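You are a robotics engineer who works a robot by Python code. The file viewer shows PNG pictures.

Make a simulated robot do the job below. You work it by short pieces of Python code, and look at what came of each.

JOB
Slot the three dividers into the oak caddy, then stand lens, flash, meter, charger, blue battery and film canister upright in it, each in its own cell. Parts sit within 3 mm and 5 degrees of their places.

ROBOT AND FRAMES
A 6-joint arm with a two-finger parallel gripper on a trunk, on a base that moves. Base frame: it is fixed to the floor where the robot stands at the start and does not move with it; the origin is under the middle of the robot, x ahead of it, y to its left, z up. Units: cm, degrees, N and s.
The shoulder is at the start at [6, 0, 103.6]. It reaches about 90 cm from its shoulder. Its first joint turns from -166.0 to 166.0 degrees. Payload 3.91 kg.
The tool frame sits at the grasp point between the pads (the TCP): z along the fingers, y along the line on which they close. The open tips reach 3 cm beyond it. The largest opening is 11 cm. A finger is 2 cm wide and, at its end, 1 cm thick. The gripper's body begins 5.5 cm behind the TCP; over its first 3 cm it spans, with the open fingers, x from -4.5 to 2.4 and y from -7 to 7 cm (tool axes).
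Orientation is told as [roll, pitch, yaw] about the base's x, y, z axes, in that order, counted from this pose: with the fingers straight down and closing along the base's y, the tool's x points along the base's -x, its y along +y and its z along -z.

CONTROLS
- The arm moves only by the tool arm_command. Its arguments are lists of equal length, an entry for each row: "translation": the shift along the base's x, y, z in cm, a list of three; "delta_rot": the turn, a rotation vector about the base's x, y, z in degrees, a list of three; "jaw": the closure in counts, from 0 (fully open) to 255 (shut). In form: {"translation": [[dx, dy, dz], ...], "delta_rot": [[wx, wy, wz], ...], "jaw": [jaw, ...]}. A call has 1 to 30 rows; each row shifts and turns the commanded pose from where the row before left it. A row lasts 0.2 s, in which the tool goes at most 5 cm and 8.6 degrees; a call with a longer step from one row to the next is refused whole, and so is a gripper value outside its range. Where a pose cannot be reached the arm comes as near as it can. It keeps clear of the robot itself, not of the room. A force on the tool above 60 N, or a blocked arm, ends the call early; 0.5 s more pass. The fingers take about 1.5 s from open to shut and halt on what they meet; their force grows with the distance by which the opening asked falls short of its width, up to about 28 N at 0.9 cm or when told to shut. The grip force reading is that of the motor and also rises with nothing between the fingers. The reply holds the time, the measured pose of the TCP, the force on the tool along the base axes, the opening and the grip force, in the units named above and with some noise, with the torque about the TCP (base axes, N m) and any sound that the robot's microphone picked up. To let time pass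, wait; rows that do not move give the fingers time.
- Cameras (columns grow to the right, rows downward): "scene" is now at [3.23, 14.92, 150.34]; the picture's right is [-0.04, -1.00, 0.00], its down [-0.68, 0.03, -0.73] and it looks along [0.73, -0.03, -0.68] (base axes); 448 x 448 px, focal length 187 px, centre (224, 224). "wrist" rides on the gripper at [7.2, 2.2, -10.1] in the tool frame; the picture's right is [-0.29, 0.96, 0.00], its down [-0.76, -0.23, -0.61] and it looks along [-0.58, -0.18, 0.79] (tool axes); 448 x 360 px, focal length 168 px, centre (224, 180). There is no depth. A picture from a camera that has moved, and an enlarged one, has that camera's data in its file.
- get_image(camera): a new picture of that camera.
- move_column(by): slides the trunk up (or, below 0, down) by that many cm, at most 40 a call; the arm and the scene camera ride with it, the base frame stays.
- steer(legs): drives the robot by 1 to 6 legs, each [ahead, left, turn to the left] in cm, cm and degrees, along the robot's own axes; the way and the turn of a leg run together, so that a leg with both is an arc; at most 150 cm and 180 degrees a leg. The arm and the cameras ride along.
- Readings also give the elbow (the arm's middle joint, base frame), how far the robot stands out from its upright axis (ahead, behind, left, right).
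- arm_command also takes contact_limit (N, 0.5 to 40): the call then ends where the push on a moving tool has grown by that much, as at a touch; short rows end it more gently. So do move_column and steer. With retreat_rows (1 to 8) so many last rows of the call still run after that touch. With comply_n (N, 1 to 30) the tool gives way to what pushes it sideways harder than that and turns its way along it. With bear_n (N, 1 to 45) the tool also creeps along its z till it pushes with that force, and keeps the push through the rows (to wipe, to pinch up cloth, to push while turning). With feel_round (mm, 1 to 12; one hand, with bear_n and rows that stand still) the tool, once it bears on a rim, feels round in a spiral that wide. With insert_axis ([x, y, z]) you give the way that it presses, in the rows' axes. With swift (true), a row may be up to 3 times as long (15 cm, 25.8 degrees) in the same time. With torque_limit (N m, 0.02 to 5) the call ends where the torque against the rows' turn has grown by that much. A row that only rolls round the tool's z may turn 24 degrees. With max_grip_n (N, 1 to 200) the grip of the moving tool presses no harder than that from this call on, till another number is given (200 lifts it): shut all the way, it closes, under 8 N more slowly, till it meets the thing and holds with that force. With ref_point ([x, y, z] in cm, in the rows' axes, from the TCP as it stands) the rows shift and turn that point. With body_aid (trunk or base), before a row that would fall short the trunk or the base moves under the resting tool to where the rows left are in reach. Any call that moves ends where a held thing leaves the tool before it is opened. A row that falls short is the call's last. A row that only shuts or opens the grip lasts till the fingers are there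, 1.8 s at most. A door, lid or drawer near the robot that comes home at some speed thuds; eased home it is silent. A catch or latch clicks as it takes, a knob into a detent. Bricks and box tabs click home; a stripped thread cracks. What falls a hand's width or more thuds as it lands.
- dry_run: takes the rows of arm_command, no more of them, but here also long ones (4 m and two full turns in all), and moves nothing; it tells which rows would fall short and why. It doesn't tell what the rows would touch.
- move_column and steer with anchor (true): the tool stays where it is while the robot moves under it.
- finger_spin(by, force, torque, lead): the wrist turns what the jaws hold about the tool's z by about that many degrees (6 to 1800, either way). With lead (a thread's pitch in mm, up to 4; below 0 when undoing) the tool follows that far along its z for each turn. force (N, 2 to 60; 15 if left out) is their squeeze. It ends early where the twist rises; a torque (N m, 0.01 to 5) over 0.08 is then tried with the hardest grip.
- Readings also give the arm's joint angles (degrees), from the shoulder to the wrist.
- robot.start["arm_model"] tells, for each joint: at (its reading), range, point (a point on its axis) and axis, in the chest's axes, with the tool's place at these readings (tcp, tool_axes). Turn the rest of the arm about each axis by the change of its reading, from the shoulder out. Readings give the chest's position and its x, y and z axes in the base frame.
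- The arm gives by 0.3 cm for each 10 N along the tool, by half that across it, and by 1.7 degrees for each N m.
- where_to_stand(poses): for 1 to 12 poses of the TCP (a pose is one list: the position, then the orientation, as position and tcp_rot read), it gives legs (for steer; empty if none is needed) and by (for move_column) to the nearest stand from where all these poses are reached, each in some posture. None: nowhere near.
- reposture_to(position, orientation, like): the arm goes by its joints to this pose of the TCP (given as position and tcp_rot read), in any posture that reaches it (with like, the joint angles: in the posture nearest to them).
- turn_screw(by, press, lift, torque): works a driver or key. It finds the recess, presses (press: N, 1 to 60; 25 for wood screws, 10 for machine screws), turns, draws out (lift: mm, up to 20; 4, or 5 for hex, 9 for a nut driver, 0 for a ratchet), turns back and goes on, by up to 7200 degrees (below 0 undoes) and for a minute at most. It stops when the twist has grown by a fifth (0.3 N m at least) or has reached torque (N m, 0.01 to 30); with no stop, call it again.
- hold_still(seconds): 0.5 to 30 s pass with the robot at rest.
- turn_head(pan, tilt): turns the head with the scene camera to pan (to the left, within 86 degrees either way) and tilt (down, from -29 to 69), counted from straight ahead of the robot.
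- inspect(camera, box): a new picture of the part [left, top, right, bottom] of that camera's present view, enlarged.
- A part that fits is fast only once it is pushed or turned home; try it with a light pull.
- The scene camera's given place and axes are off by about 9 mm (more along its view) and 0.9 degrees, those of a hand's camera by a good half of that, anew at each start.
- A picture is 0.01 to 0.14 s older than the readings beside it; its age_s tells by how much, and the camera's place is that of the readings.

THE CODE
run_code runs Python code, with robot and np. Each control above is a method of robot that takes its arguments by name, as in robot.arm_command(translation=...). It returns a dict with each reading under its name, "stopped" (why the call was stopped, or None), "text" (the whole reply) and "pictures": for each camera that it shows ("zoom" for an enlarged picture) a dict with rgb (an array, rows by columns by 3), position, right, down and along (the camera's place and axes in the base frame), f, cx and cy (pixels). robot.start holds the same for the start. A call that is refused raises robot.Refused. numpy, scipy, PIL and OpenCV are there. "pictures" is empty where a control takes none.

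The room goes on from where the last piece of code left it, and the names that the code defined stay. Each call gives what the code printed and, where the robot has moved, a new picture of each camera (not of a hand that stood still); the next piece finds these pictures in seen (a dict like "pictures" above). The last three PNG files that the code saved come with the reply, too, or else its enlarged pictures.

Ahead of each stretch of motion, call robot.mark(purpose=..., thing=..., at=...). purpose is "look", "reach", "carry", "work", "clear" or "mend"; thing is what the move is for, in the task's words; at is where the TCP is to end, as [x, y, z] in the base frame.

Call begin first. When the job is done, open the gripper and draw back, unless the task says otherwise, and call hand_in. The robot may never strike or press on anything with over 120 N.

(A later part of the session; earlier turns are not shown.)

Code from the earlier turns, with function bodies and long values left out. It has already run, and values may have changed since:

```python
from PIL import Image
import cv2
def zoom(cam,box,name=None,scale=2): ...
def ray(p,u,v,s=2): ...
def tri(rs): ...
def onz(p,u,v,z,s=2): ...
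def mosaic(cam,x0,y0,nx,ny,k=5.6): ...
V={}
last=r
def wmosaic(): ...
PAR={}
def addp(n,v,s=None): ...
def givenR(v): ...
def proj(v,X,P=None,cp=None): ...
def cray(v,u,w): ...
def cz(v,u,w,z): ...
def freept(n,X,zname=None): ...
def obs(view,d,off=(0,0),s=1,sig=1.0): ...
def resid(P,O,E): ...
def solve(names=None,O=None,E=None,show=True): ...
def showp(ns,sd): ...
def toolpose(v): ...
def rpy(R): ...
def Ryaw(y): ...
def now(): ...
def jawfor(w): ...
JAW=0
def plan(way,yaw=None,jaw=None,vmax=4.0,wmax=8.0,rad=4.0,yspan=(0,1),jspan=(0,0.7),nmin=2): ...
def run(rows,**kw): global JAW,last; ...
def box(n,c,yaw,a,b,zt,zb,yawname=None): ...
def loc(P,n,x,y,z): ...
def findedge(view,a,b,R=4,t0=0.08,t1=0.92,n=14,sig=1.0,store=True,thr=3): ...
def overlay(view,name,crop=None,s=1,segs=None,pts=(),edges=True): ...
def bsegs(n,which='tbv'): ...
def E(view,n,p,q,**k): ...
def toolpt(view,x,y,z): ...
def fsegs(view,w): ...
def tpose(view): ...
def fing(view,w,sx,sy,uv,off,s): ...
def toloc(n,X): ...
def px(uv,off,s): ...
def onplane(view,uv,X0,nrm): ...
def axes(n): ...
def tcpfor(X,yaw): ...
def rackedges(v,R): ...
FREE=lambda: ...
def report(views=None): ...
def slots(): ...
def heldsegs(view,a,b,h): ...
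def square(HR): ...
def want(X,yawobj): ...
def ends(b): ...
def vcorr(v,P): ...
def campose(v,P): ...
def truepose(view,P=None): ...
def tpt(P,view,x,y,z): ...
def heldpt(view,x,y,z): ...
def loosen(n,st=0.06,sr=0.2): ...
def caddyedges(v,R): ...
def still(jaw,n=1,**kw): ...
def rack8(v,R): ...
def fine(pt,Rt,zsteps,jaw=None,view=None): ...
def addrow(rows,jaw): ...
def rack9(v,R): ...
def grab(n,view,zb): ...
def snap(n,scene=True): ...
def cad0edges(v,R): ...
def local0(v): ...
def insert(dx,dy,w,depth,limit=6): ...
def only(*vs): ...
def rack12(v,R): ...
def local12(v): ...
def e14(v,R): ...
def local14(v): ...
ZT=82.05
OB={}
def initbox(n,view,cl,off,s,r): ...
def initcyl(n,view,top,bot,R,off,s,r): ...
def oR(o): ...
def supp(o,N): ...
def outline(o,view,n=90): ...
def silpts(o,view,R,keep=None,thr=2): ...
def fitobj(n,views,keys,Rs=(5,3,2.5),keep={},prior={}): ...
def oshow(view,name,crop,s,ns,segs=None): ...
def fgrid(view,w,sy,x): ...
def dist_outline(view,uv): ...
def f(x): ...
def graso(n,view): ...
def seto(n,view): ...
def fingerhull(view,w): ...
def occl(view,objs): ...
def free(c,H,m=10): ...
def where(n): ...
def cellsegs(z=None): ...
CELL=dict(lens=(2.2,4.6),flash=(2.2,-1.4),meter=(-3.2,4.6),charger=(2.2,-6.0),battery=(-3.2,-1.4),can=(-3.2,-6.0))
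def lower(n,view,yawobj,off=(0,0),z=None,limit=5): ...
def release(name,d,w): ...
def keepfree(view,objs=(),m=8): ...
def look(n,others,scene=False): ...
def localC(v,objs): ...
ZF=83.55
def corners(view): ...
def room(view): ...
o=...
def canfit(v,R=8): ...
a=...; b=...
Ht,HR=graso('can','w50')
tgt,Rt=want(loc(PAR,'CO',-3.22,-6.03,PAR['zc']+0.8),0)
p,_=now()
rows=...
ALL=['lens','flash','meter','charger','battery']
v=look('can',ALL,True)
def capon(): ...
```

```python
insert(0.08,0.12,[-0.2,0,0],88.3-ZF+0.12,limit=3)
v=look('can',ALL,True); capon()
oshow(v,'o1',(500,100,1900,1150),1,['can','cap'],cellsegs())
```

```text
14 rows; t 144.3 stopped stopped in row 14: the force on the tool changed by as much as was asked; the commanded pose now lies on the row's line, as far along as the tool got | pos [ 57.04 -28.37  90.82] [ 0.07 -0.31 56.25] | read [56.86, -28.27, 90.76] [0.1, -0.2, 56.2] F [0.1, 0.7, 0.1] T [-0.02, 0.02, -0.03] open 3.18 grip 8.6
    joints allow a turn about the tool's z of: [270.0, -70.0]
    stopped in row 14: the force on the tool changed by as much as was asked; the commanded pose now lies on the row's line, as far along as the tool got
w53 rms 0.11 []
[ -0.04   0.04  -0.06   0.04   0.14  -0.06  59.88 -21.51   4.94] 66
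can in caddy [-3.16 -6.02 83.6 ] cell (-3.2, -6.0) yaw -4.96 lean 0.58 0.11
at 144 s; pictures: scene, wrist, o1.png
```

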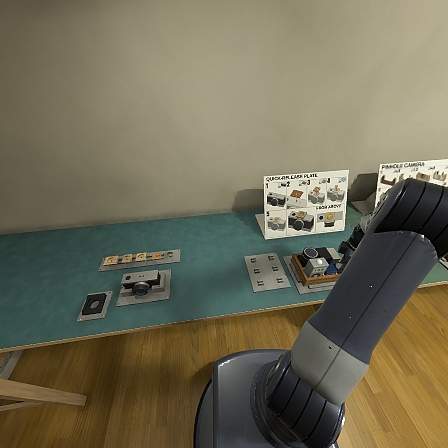

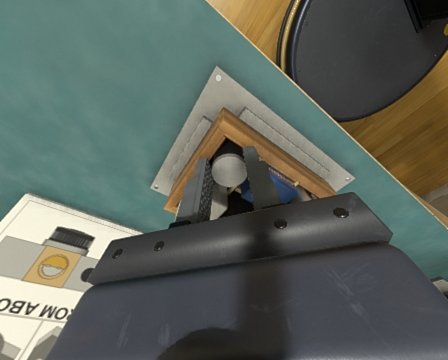

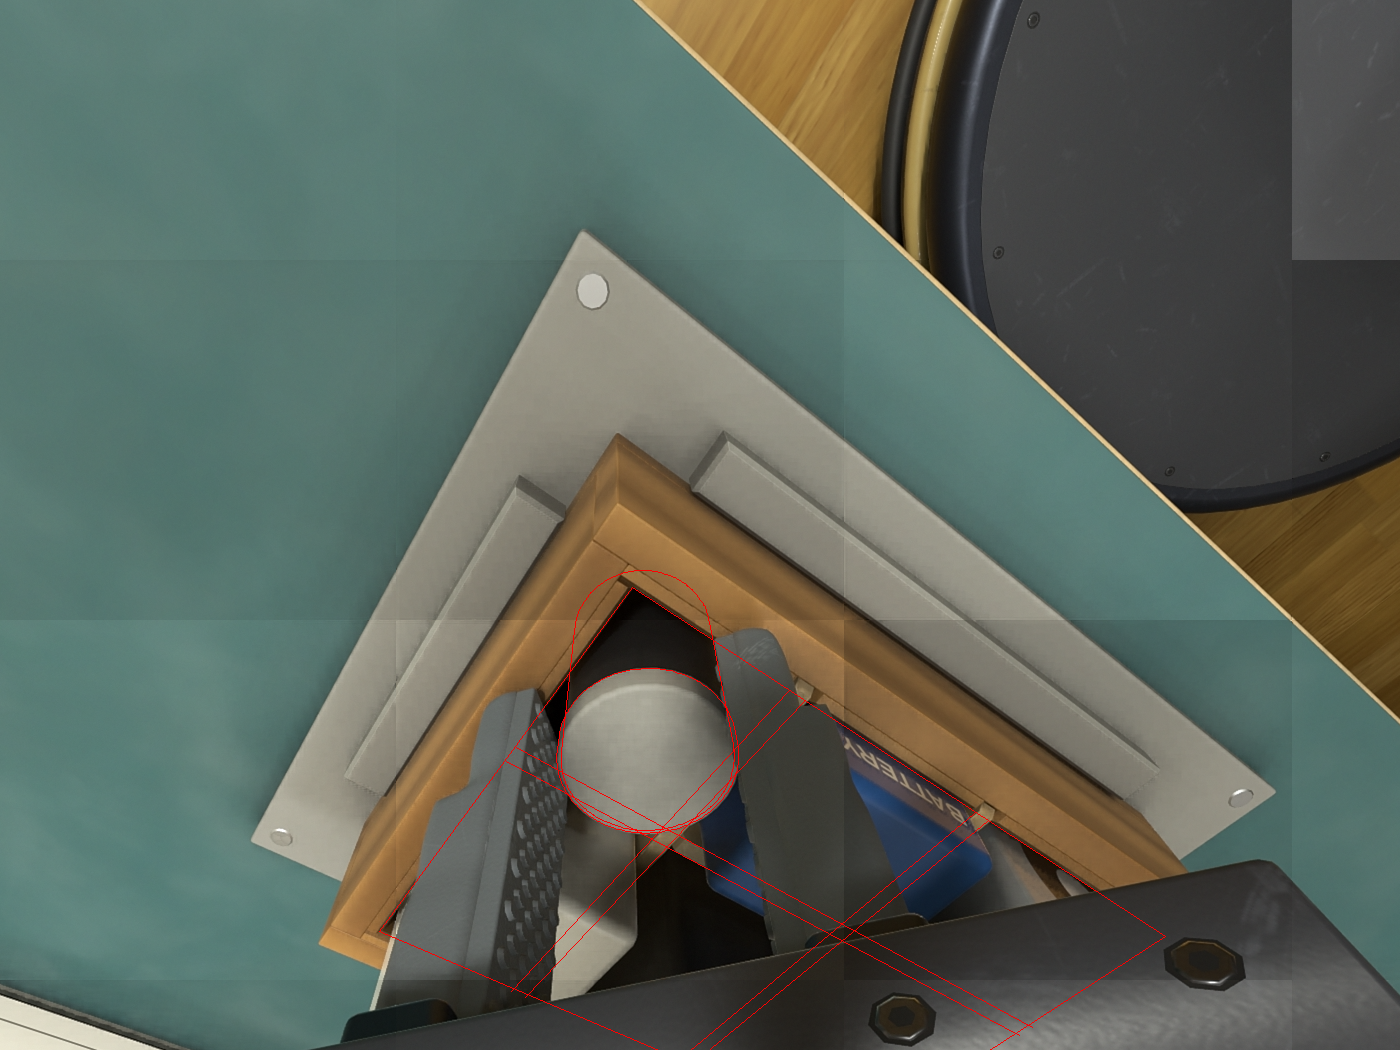

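```python
p,R=now(); out=R[:,0]*np.array([1,1,0]); end=np.array([52.5,-31,107])
robot.mark(purpose='clear',thing='film canister',at=end.tolist())
r=still(jawfor(3.72))
if r['opening']>3.5:
    p,_=now()
    rows=plan([p+1.2*out+[0,0,5],end],jaw=0,jspan=(0.35,1),rad=3,vmax=3.2)
    rows['translation']=[(0.15*out+[0,0,0.35]).tolist(),(0.2*out+[0,0,0.7]).tolist()]+rows['translation']; rows['delta_rot']=[[0,0,0]]*2+rows['delta_rot']; rows['jaw']=[JAW]*2+rows['jaw']
    run(addrow(rows,0))
    o.update(z=ZF,rx=0,ry=0); capon()
    snap('60'); v='w60'; localC(v,ALL+['can'])
    oshow(v,'o1',(700,500,1700,1150),1.6,[])
    oshow('s60','o2',(200,290,620,560),3,[])
```

```text
1 rows; t 145.5 stopped None | pos [ 56.85 -28.17  90.79] [ 0.19 -0.26 56.22] | read [56.79, -28.17, 90.76] [0.1, -0.2, 56.2] F [0.2, 0.4, 0.4] T [0.01, 0.01, 0.04] open 3.66 grip 0.1
    mean force: [0.28, -0.38, 0.05]
    joints allow a turn about the tool's z of: [270.0, -70.0]
10 rows; t 147.6 stopped None | pos [ 52.36 -31.38 108.35] [-0.32 -0.12 56.23] | read [52.34, -31.41, 108.24] [-0.4, 0.0, 56.2] F [-0.2, 0.6, 0.1] T [-0.01, 0.0, -0.01] open 11.03 grip 0.1
    joints allow a turn about the tool's z of: [270.0, -60.0]
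w60 rms 0.22 []
[  0.04  -0.01  -0.06  -0.17  -0.09  -0.05  59.87 -21.49   4.95] 71
at 148 s; pictures: scene, wrist, o1.png, o2.png
```

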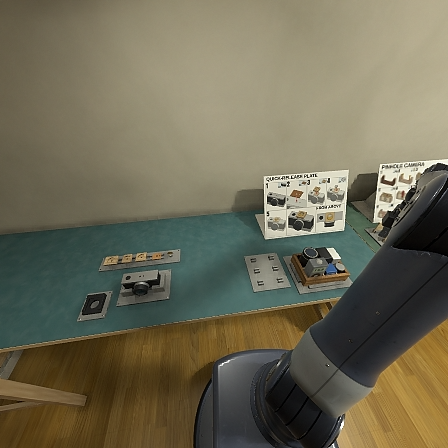

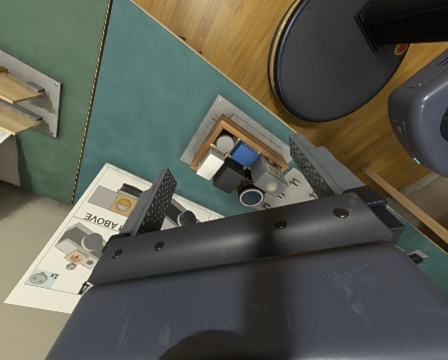

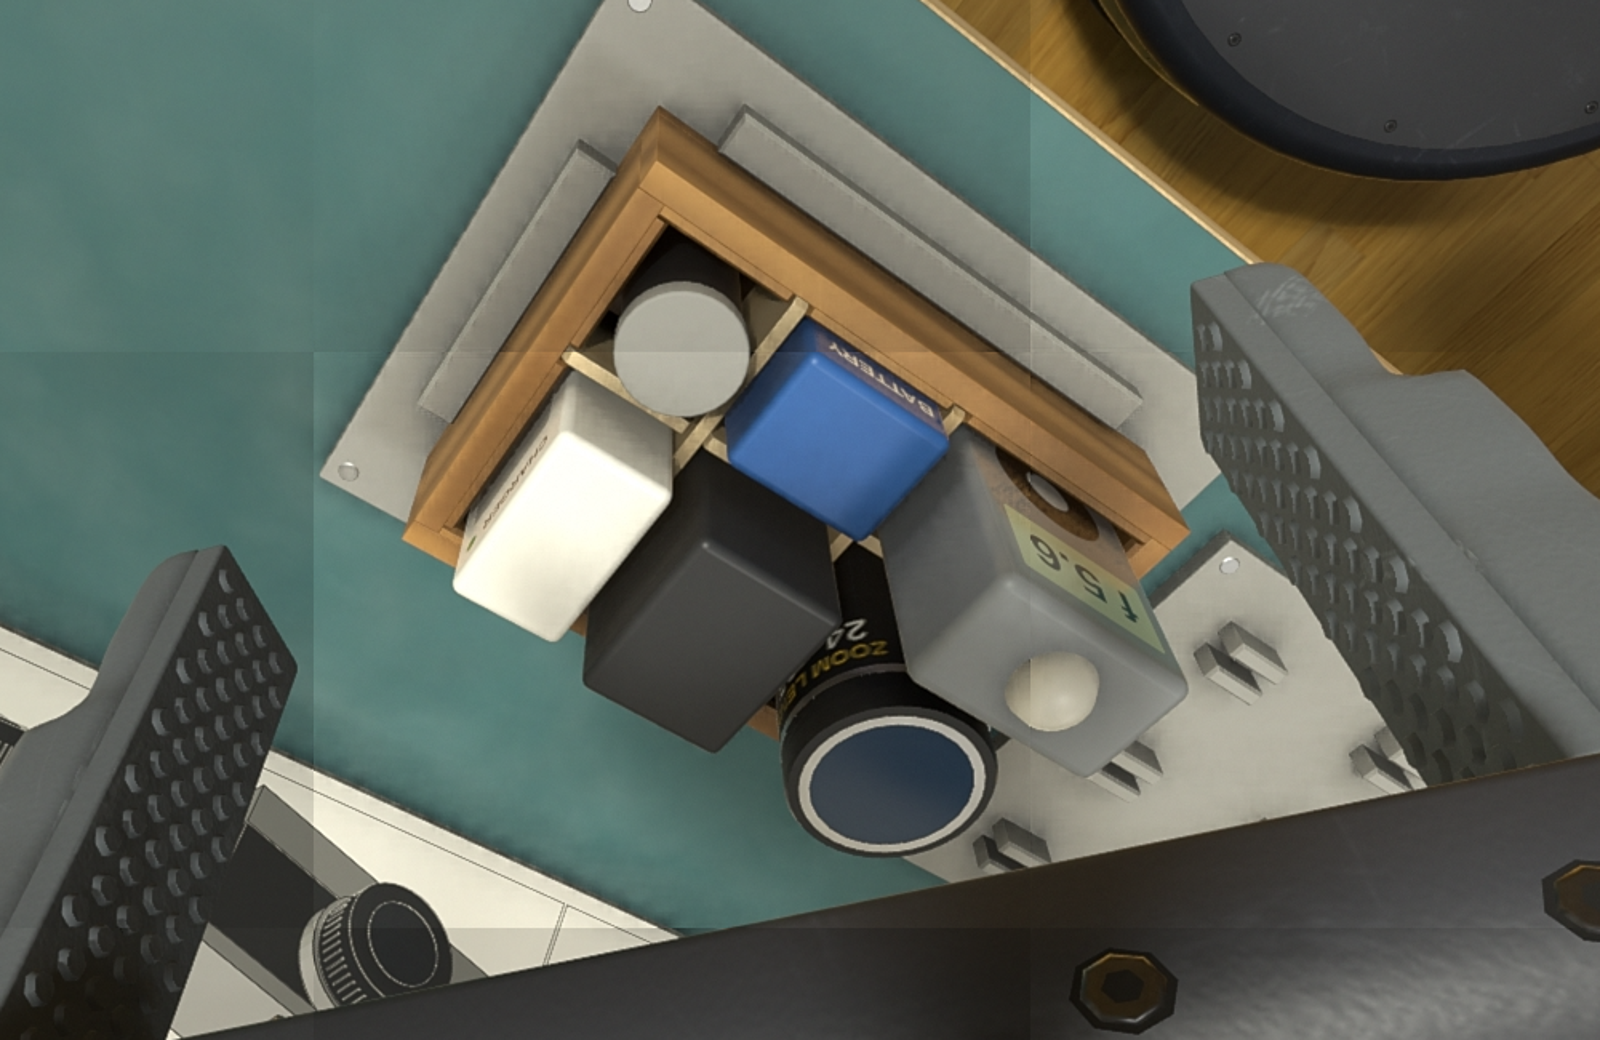

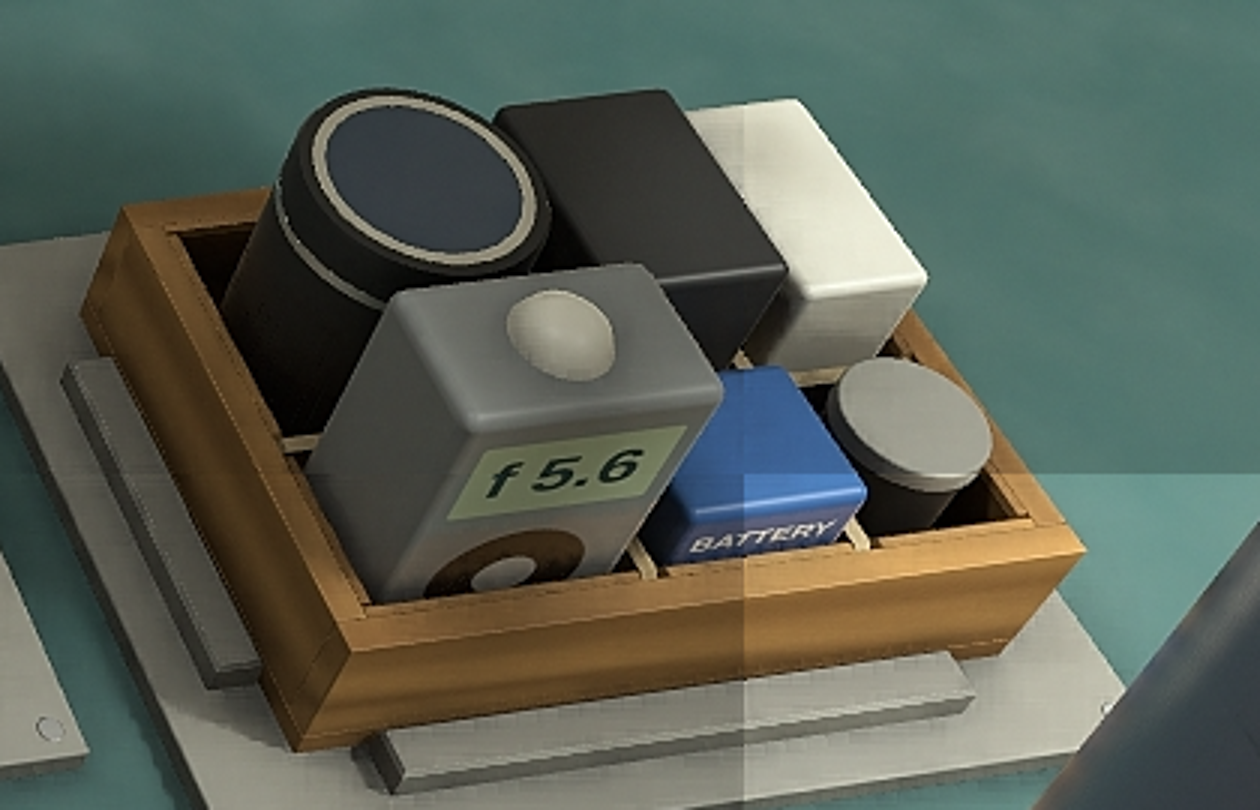

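```python
for n in ALL+['can']:
    q=OB['cap' if n=='can' else n]; t=n+'_top'; hh=0.6 if n=='can' else 1.4
    OB[t]=dict(q,h=hh,z=q['z']+q['h']-hh); CELL[t]=CELL[n]
    keep={}
    for vv in('w60','s60'):
        full=outline(q,vv)[2].astype(np.float32); cam=campose(V[vv],PAR)[0]
        dist=lambda m:np.hypot(OB[m]['x']-cam[0],OB[m]['y']-cam[1])
        H=[outline(OB[m],vv)[2].astype(np.float32) for m in ALL+['can'] if m!=n and dist(m)<dist(n)]
        keep[vv]=lambda c,full=full,H=H: abs(cv2.pointPolygonTest(full,(float(c[0]),float(c[1])),True))<0.7 and free(c,H,3)
    fitobj(t,['w60','s60'],['x','y','z']+(['yaw'] if q['kind']=='box' else []),Rs=(2.5,1.5) if n=='lens' else (4,2.5),keep=keep)
    k=OB[t]; c=toloc('CO',[k['x'],k['y'],0])[:2]-CELL[n]
    print('   =>',n,'offset mm',(c*10).round(1),'dist',round(10*float(np.linalg.norm(c)),1),'yaw off',round((k['yaw']-PAR['CO.yaw']+45)%90-45,1) if q['kind']=='box' else '-','bottom z',round(k['z']+hh-OB[n]['h'],2))
V['send']=mosaic('scene',50,150,4,3)
Image.fromarray(V['send']['rgb'][60:1050]).save('o1.png')
```

```text
lens_top {'x': 61.78, 'y': -16.73, 'z': 91.2, 'yaw': -0.12, 'a': 5.62, 'b': 5.4, 'h': 1.4, 'r': 0.2, 'rx': 0.0, 'ry': 0.0} n 17 med 0.36
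   => lens offset mm [ 1.2 -0.2] dist 1.2 yaw off - bottom z 83.59
flash_top {'x': 62.23, 'y': -22.63, 'z': 89.98, 'yaw': 4.7, 'a': 5.62, 'b': 4.42, 'h': 1.4, 'r': 0.2, 'rx': 0.0, 'ry': 0.0} n 33 med 0.14
   => flash offset mm [0.6 0.6] dist 0.9 yaw off -0.3 bottom z 83.67
meter_top {'x': 56.31, 'y': -17.11, 'z': 92.51, 'yaw': 5.42, 'a': 3.63, 'b': 6.03, 'h': 1.4, 'r': 0.3, 'rx': 0.0, 'ry': 0.0} n 15 med 0.16
   => meter offset mm [0.3 0.7] dist 0.8 yaw off 0.5 bottom z 83.58
charger_top {'x': 62.67, 'y': -27.23, 'z': 88.82, 'yaw': 93.92, 'a': 3.2, 'b': 5.62, 'h': 1.4, 'r': 0.2, 'rx': 0.0, 'ry': 0.0} n 23 med 0.12
   => charger offset mm [1.  0.4] dist 1.1 yaw off -1.0 bottom z 83.7
battery_top {'x': 56.65, 'y': -23.11, 'z': 87.78, 'yaw': -86.5, 'a': 4.4, 'b': 3.6, 'h': 1.4, 'r': 0.15, 'rx': 0.0, 'ry': 0.0} n 8 med 0.19
   => battery offset mm [-1.4  0.6] dist 1.6 yaw off -1.5 bottom z 83.73
can_top {'x': 57.19, 'y': -27.75, 'z': 88.2, 'yaw': 0.0, 'a': 3.26, 'b': 2.9, 'h': 0.6, 'r': 0.08, 'rx': 0.0, 'ry': 0.0} n 126 med 0.38
   => can offset mm [-0. -0.] dist 0.0 yaw off - bottom z 83.6
at 148 s; pictures: o1.png
```

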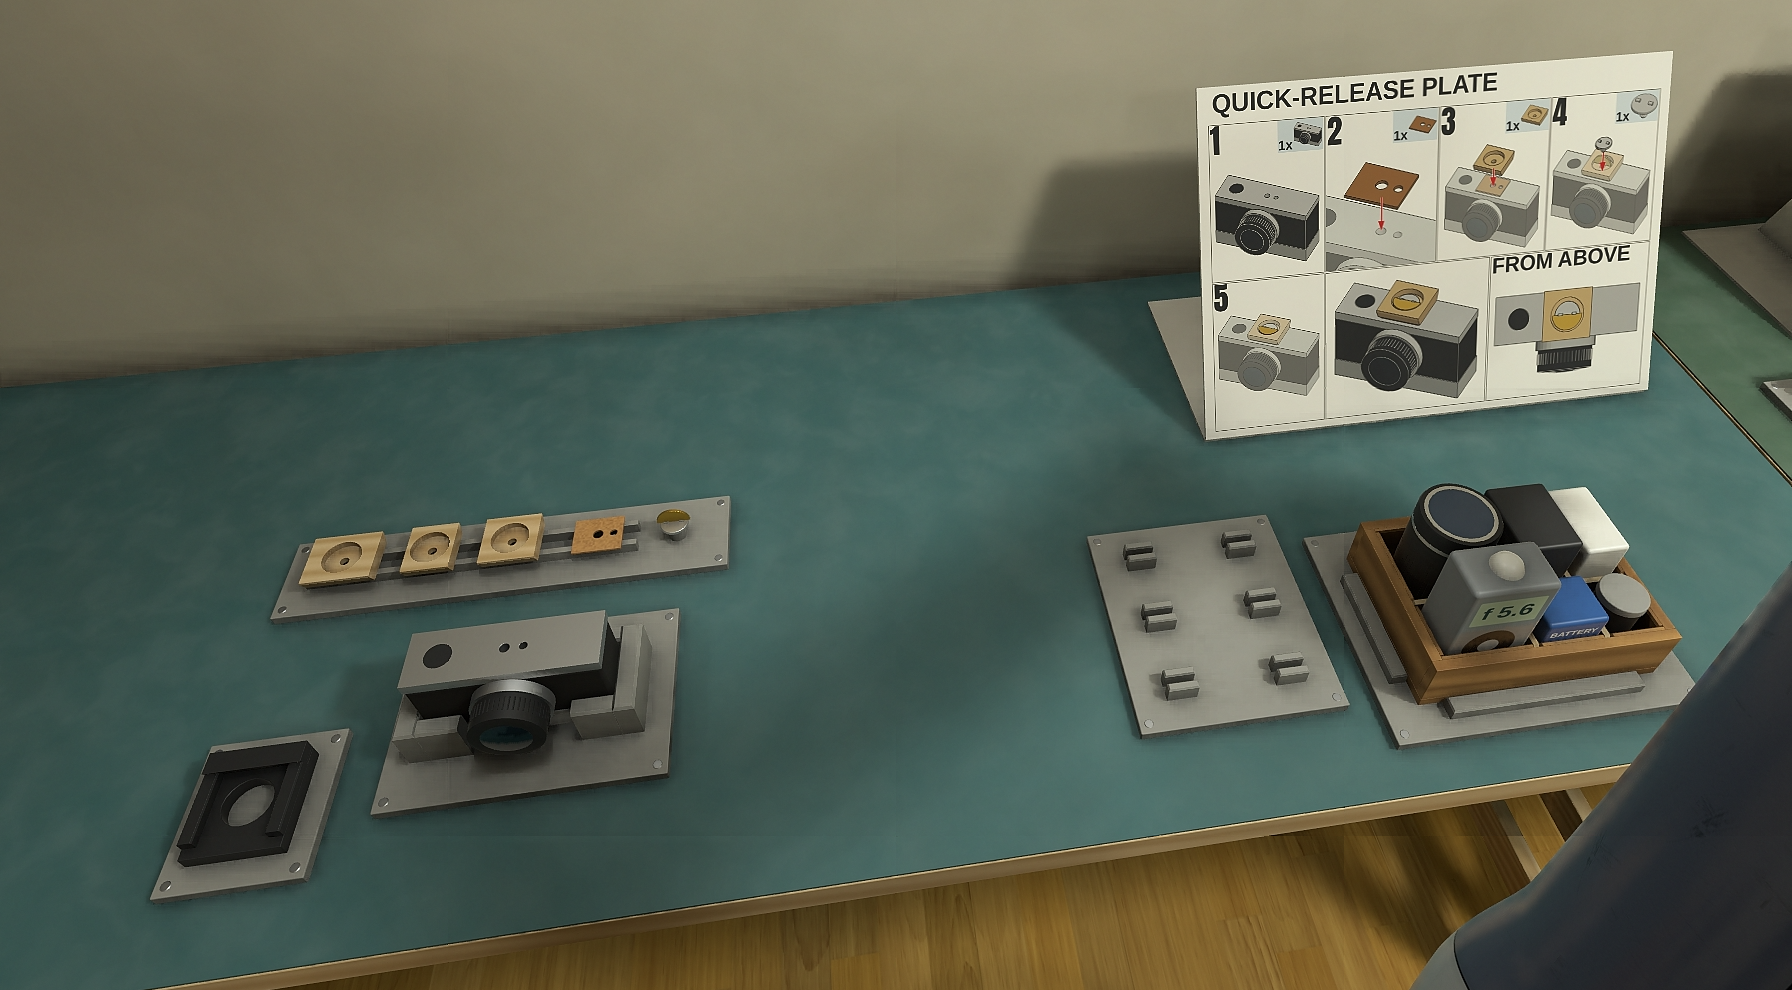

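Request:
hand_in()

```text
Handed in.
```

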